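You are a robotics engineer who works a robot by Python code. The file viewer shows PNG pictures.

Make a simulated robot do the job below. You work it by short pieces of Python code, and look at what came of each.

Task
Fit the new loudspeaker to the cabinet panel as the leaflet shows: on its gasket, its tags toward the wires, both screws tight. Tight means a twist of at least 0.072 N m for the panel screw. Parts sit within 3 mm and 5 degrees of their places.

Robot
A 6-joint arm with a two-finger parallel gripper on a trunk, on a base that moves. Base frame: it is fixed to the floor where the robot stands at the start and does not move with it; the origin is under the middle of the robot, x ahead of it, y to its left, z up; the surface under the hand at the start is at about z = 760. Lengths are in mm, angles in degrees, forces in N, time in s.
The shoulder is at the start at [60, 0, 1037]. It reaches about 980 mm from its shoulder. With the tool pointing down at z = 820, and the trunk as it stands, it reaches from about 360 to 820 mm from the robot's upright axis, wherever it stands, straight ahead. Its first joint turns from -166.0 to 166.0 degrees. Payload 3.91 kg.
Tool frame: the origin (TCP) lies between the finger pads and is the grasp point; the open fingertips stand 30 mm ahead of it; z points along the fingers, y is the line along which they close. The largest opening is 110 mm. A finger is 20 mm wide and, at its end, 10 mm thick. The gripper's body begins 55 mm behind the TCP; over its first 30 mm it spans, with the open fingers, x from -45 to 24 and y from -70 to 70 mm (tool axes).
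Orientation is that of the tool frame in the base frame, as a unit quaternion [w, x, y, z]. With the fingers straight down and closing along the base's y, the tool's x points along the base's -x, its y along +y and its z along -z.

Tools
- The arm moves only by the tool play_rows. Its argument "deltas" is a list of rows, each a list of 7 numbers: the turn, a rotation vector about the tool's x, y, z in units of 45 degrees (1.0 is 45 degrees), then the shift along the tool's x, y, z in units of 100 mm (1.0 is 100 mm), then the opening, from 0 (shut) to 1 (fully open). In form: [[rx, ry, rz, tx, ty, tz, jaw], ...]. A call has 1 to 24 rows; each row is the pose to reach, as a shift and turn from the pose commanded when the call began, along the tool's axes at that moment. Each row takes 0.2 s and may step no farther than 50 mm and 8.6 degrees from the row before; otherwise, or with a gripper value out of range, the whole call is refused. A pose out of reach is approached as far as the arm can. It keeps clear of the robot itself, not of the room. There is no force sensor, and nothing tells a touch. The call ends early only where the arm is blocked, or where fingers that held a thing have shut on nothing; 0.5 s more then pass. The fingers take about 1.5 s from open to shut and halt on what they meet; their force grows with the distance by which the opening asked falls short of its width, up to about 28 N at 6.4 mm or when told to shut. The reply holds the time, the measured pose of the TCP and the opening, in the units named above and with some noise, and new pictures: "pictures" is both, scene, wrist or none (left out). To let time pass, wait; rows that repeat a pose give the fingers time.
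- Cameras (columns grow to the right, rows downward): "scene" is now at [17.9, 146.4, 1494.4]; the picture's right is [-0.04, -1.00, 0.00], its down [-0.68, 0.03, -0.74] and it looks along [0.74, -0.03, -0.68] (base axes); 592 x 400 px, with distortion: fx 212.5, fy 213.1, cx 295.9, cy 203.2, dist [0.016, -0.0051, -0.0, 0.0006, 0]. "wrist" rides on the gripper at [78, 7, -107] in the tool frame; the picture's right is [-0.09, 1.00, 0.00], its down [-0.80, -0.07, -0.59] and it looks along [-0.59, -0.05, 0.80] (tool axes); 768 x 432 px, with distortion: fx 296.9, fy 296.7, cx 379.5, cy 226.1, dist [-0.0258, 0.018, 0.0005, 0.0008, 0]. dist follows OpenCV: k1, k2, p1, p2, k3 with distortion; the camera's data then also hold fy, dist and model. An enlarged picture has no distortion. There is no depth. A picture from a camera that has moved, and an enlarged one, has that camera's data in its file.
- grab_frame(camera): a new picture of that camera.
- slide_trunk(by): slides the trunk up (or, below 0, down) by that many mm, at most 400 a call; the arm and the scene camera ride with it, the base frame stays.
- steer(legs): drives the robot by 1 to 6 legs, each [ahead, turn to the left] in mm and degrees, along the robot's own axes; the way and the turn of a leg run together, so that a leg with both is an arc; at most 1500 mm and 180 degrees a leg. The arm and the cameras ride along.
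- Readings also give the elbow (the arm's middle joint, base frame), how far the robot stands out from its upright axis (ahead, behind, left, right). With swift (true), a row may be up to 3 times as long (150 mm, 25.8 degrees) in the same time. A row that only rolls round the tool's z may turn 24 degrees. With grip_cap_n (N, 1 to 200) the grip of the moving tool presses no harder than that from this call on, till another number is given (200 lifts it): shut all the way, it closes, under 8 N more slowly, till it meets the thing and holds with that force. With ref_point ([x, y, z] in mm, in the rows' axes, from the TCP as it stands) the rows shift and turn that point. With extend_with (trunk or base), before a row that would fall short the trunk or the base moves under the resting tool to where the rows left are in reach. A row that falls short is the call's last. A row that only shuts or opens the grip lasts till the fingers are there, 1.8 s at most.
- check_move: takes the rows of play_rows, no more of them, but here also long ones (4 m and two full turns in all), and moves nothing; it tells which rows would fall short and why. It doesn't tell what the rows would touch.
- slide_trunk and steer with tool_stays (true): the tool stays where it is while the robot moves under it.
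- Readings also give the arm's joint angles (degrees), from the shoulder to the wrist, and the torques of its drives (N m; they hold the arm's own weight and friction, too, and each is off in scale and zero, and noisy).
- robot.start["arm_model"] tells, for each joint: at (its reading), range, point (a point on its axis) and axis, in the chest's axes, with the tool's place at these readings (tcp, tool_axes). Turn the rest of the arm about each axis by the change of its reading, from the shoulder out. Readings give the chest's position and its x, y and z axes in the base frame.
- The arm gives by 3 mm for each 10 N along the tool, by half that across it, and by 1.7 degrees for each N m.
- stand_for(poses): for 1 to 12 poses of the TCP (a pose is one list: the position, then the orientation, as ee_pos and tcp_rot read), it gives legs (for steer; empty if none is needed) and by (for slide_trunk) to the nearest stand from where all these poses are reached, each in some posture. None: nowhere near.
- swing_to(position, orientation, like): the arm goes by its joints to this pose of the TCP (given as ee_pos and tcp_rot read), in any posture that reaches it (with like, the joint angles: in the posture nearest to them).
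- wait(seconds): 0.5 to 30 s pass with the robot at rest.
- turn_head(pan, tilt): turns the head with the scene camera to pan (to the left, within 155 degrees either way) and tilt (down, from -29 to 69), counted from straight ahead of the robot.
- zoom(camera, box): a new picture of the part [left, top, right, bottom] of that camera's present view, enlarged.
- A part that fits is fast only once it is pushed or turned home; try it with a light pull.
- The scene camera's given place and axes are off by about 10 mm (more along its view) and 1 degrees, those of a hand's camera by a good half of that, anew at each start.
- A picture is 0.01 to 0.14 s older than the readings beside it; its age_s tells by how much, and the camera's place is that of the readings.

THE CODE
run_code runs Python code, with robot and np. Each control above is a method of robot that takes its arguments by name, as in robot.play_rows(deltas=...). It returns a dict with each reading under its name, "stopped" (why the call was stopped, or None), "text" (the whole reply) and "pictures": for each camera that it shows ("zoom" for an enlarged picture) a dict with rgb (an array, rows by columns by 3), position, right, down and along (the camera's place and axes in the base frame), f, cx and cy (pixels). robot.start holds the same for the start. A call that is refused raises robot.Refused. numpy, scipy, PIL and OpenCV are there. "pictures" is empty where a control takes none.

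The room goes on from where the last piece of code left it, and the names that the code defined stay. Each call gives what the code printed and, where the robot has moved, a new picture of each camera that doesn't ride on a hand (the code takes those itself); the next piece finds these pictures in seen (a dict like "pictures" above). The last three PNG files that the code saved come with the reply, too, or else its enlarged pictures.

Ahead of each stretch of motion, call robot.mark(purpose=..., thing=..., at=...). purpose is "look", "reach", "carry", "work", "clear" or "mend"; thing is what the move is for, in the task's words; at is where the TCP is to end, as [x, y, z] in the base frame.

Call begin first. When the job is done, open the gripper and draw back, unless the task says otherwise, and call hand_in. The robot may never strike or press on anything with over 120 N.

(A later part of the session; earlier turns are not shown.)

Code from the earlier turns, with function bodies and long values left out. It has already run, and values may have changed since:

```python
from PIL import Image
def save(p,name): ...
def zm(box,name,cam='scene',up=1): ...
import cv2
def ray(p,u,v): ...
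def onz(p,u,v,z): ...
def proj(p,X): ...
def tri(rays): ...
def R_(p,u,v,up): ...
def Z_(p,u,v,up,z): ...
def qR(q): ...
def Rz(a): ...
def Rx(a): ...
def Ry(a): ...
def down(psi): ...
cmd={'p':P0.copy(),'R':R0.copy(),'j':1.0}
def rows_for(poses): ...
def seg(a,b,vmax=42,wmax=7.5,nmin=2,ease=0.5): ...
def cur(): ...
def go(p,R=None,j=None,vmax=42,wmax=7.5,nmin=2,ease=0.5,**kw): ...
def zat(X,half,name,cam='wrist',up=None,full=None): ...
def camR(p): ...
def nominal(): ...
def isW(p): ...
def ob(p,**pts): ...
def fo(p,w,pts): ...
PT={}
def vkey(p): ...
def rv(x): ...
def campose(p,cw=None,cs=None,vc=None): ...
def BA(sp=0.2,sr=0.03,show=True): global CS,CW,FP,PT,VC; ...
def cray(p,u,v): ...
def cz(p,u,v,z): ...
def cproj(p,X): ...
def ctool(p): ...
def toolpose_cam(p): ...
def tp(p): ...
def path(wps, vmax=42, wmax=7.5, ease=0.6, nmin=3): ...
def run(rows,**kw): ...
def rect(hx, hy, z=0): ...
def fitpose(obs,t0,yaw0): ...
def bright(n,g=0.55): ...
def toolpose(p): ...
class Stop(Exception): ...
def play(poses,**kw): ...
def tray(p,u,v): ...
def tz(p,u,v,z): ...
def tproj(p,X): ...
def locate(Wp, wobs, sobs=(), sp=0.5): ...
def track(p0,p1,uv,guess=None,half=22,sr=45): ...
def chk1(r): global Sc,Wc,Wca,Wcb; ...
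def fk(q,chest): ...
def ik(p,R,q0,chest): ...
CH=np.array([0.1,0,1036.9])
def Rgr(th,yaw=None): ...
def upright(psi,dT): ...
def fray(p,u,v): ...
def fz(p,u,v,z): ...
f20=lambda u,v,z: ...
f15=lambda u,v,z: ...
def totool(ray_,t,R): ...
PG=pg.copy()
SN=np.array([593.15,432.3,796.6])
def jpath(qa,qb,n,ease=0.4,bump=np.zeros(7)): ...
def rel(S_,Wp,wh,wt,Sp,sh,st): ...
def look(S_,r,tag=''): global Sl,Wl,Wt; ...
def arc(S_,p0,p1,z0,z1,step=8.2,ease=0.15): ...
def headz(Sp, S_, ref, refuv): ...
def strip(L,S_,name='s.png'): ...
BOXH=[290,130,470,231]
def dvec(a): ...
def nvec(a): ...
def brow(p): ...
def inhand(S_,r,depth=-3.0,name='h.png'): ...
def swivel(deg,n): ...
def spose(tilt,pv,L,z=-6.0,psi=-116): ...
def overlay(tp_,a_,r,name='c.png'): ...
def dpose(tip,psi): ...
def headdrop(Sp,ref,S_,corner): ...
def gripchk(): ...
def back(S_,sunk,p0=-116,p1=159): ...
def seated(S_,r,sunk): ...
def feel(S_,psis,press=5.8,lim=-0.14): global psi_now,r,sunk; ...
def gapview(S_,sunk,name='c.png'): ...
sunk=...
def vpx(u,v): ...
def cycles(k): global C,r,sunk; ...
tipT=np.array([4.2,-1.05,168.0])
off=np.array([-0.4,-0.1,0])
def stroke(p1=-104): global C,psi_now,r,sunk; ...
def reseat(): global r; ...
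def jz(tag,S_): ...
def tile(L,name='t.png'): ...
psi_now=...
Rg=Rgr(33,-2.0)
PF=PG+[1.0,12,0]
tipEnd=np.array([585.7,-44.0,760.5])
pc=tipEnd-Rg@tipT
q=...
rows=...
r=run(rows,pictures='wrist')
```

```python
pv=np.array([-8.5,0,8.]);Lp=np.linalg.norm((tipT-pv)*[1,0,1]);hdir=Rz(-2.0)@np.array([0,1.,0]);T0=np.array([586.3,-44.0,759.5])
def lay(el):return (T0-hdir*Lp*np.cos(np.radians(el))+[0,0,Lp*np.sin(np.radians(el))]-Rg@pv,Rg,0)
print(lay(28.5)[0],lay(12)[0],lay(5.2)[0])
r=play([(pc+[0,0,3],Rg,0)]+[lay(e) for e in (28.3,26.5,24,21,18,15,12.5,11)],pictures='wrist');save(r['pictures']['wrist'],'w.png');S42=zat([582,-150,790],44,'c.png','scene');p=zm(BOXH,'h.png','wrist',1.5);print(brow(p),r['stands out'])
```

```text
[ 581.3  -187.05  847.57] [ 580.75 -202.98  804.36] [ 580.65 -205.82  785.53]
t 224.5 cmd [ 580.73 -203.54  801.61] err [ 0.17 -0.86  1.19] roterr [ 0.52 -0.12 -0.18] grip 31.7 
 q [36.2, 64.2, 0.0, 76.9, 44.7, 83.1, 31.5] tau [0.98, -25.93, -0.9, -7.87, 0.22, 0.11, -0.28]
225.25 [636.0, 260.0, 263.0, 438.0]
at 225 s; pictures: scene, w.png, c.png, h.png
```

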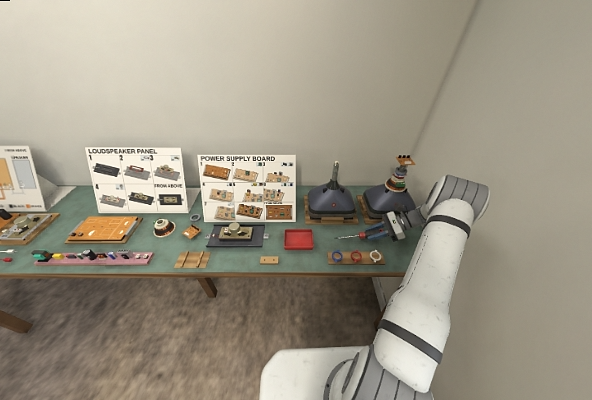

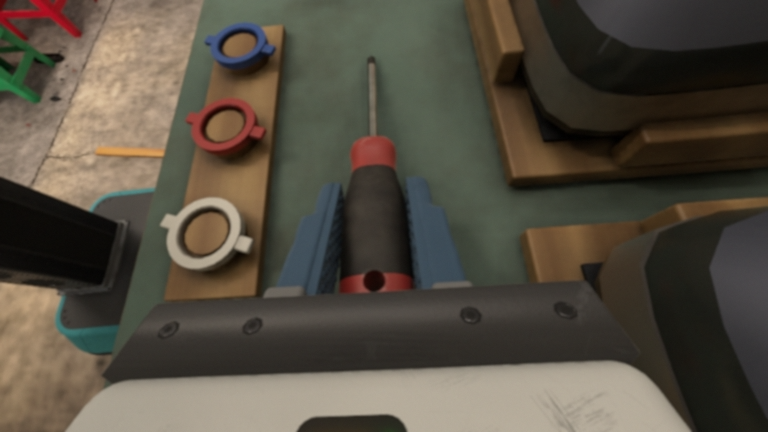

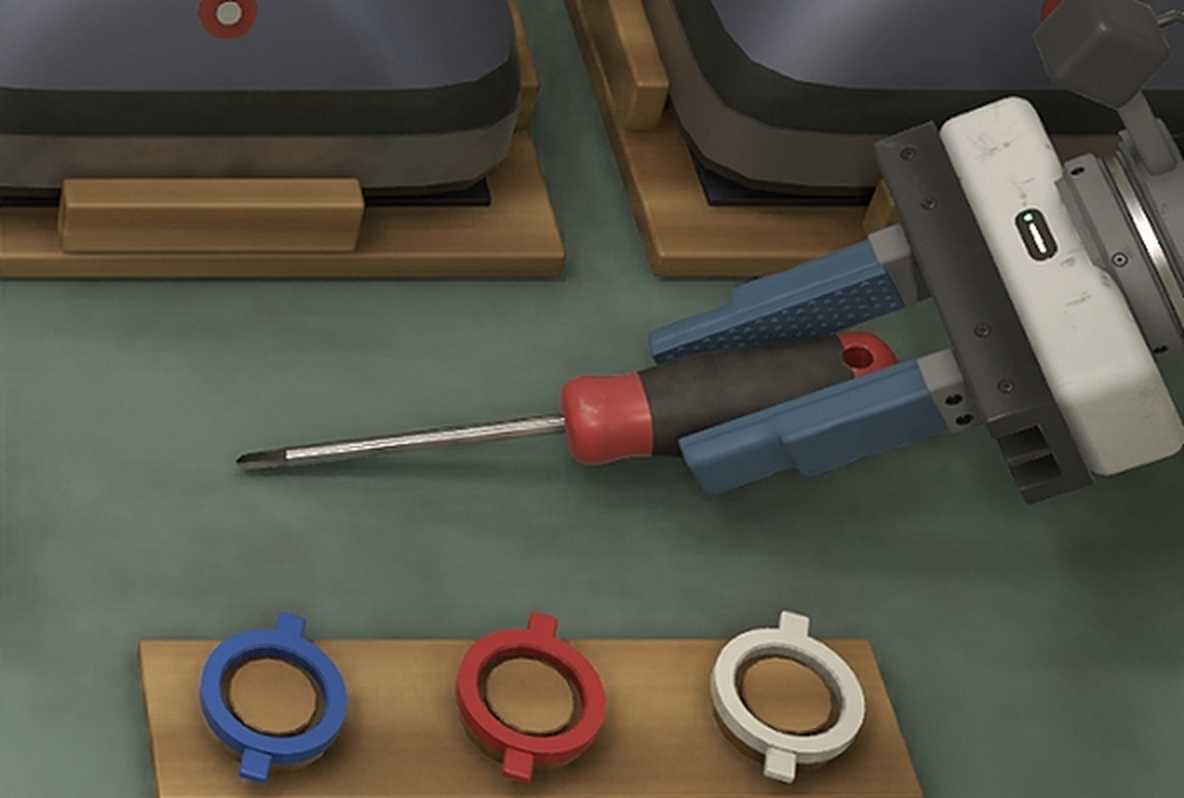

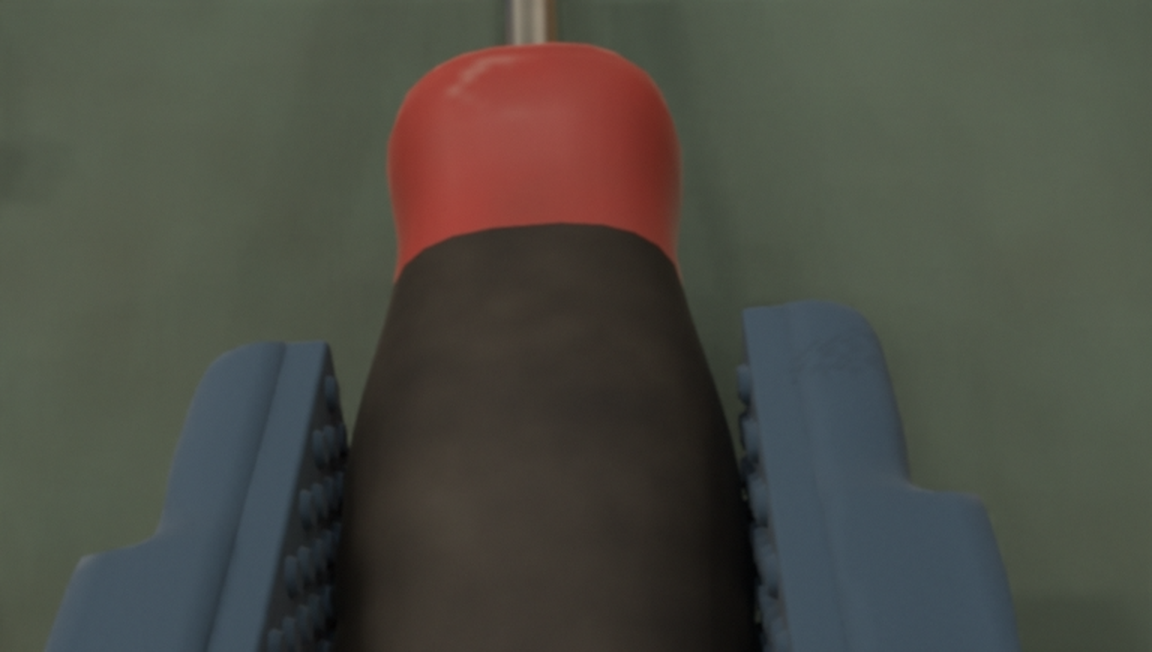

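```python
r=play([lay(e) for e in (9.5,7.8,6.3,5.3,4.9)],pictures='wrist');S43=zat([582,-150,790],44,'a.png','scene')
robot.mark(purpose='clear',thing='screwdriver',at=[530,-120,960])
r=play([(cmd['p'],Rg,0.44)],pictures='wrist');S44=zat([582,-150,790],44,'c.png','scene');save(robot.grab_frame(camera='wrist')['pictures']['wrist'],'w.png')
```

```text
t 225.8 cmd [ 580.65 -205.9   784.7 ] err [ 1.25 -0.3   0.5 ] roterr [0.59 0.02 0.08] grip 31.7 
 q [36.4, 66.4, 0.0, 75.3, 44.6, 82.8, 31.0] tau [1.04, -26.96, -0.89, -7.48, 0.19, -0.15, -0.23]
t 226.6 cmd [ 580.65 -205.9   784.7 ] err [ 0.25 -1.3  -0.2 ] roterr [ 0.12 -0.01 -0.03] grip 48.5 
 q [36.3, 66.2, 0.0, 75.5, 44.4, 82.3, 31.0] tau [1.33, -28.59, -0.99, -7.79, 0.62, 0.6, -0.23]
at 227 s; pictures: scene, a.png, c.png, w.png
```

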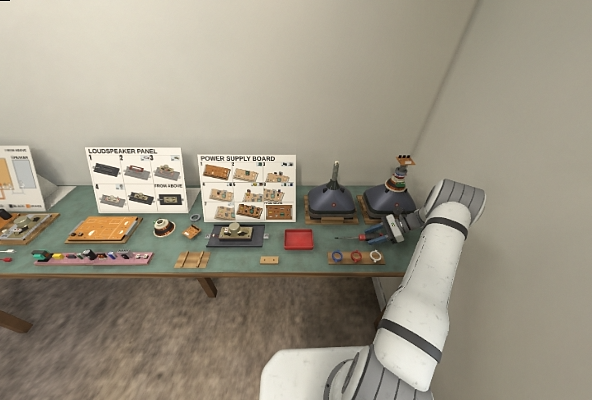

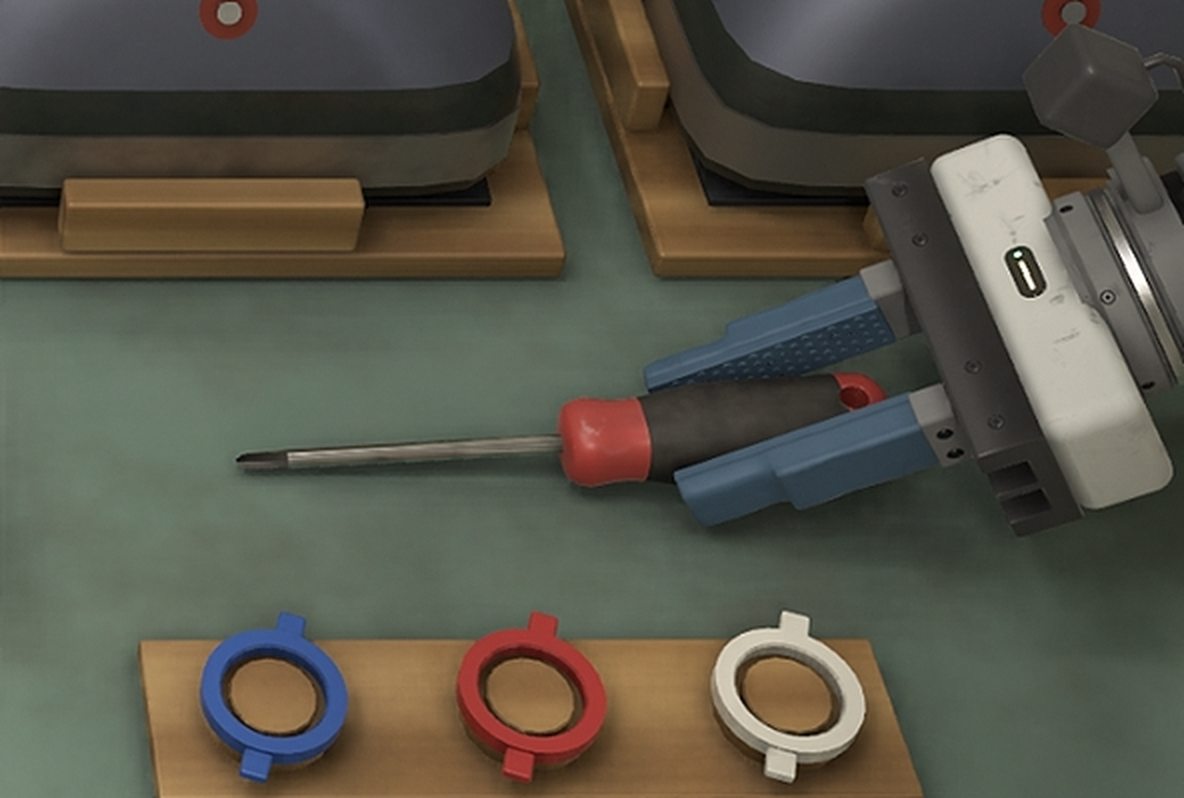

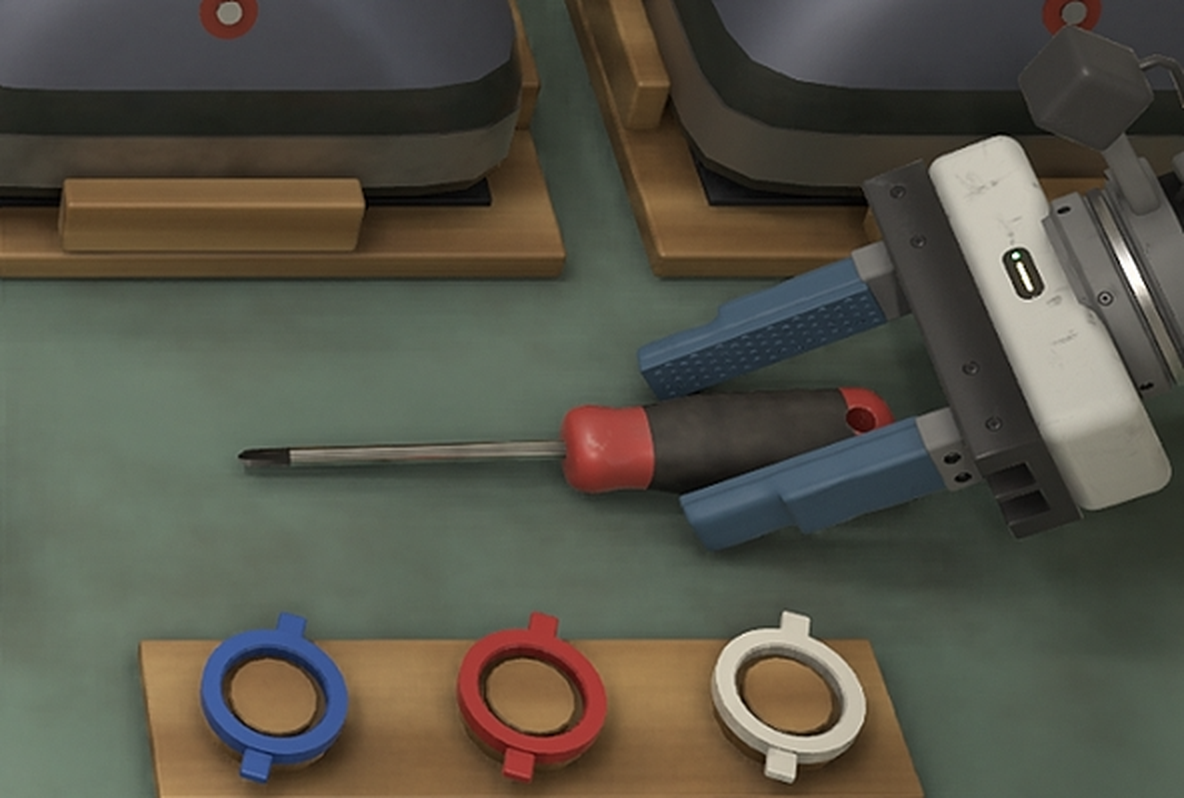

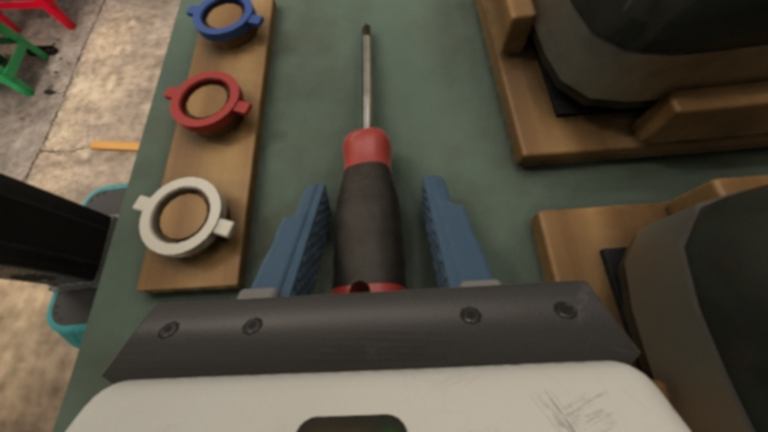

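```python
p=cmd['p'].copy()
r=run(path([(p+[-1,4,45],Rg,0.5),([530,-120,960],Rgr(55,-2),1.0)],vmax=34,ease=0.9),pictures='wrist')
Sf1=zat([612,375,800],34,'a.png','scene');Sf2=zm([330,220,400,268],'b.png',up=2);zm([130,170,430,300],'c.png',up=2)
print('speaker centre',np.mean([PT[k] for k in('scFR','scNR','scFL','scNL')],0)[:2]-np.mean([PT[k] for k in('holeFR','holeNL','pinFLtop','pinNRtop')],0)[:2])
```

```text
t 228.6 cmd [ 530. -120.  960.] err [2.6 0.5 1.4] roterr [-0.02  0.22 -0.05] grip 110.0 
 q [26.8, 30.4, 0.0, 104.2, 34.6, 66.2, 45.2] tau [1.69, -20.0, -0.78, -9.15, 0.75, 0.39, -0.28]
speaker centre [0.33 0.45]
at 229 s; pictures: scene, a.png, b.png, c.png
```

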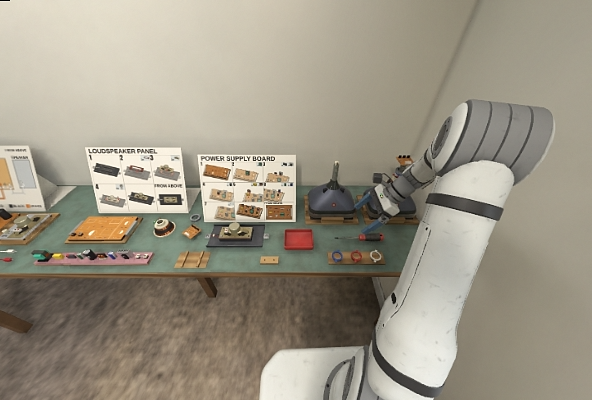

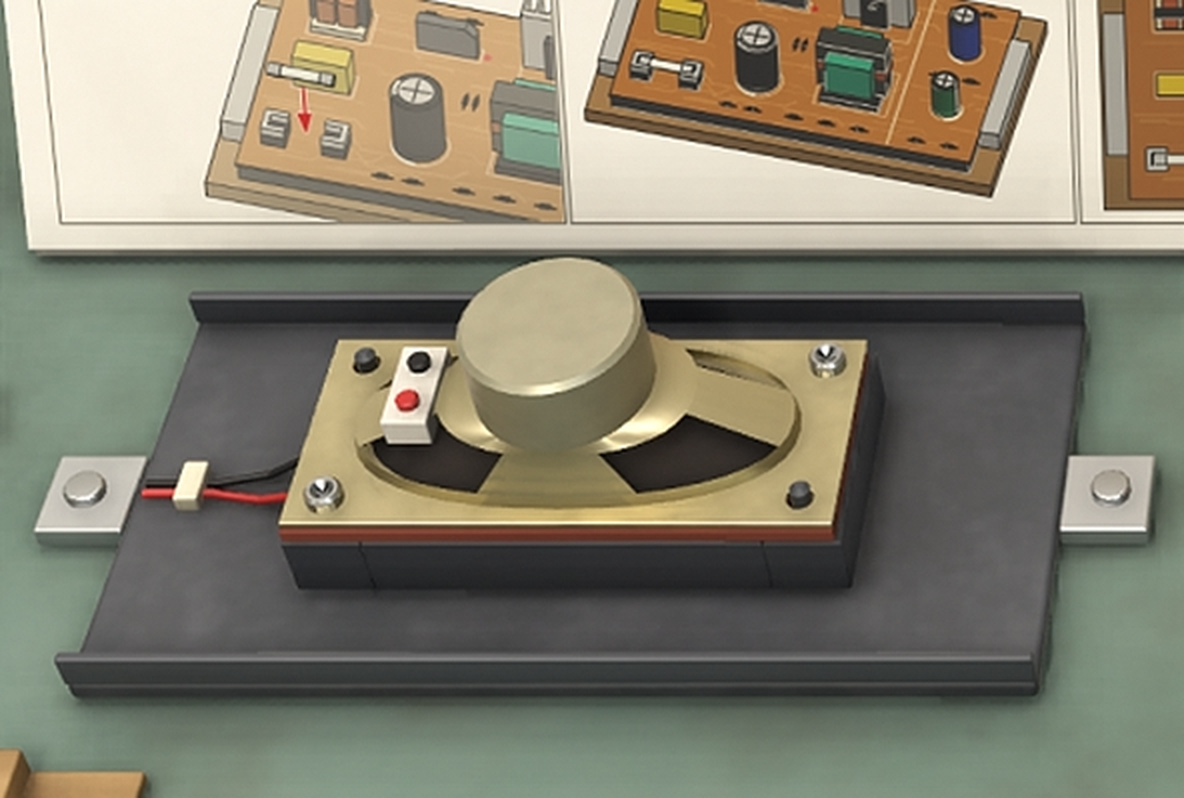

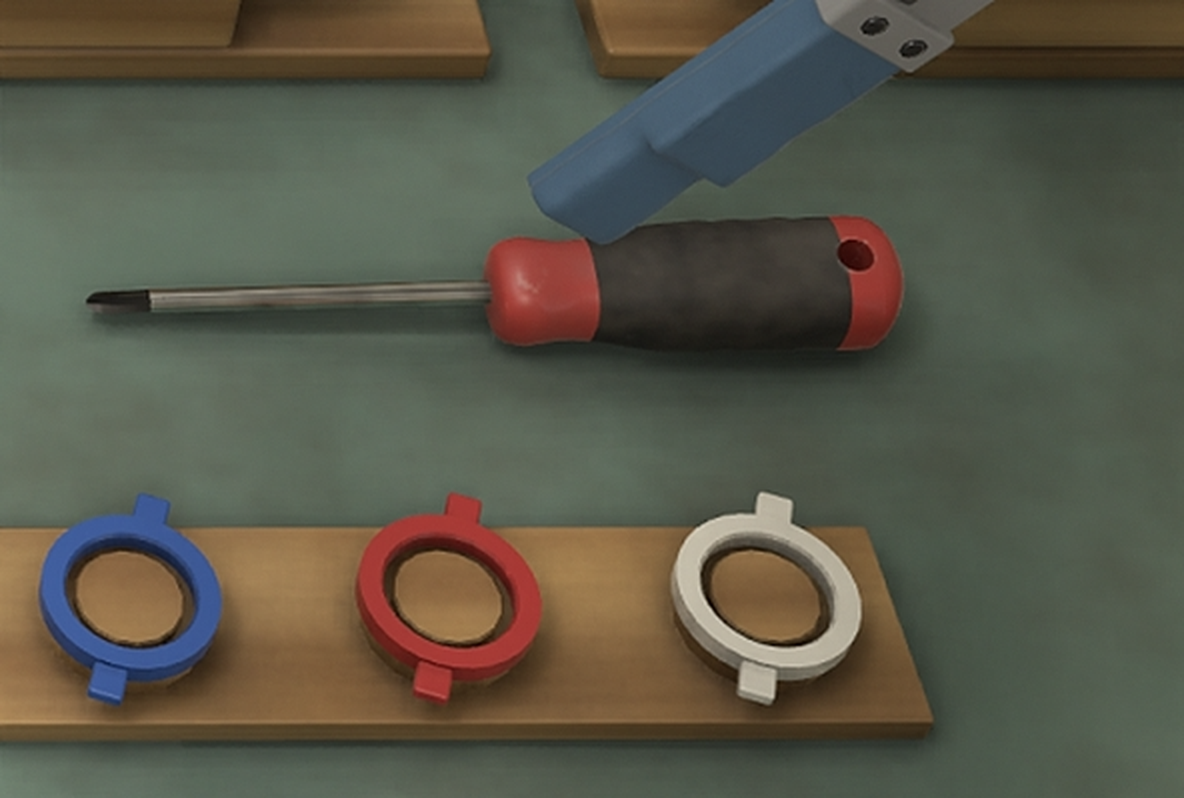

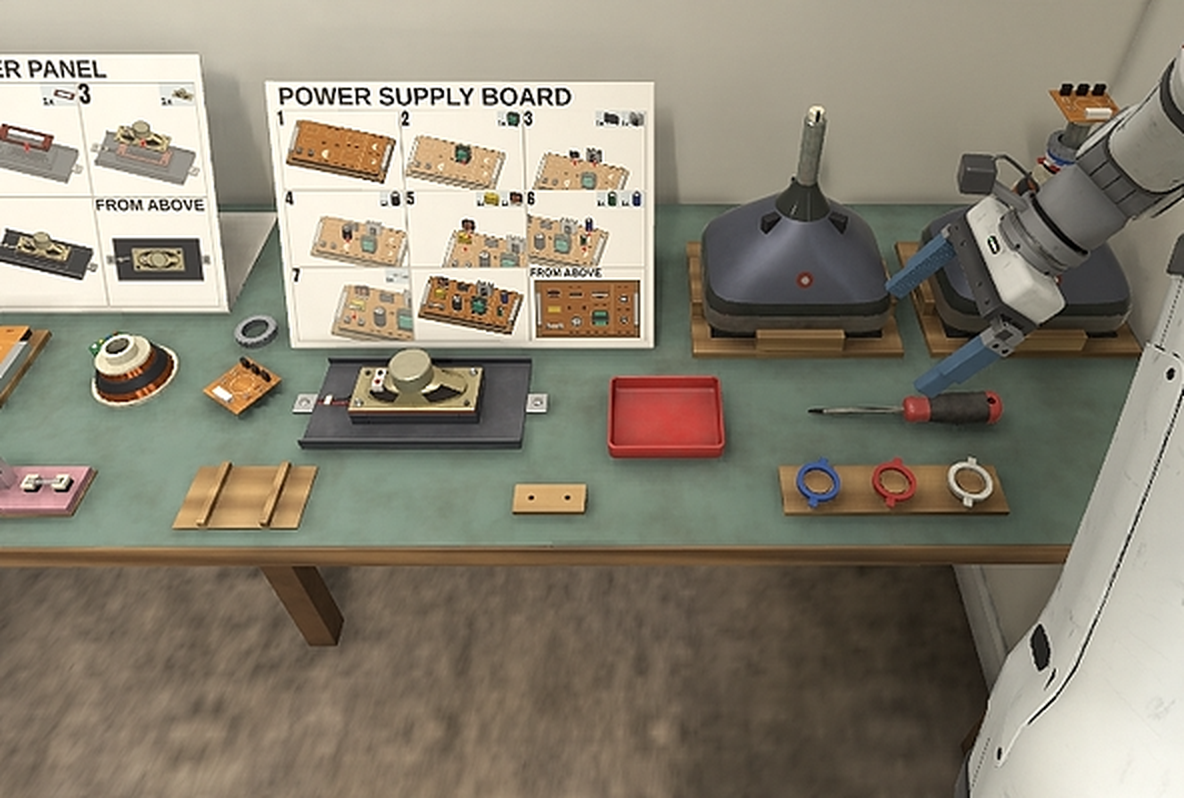

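Request:
hand_in()

```text
Handed in.
```

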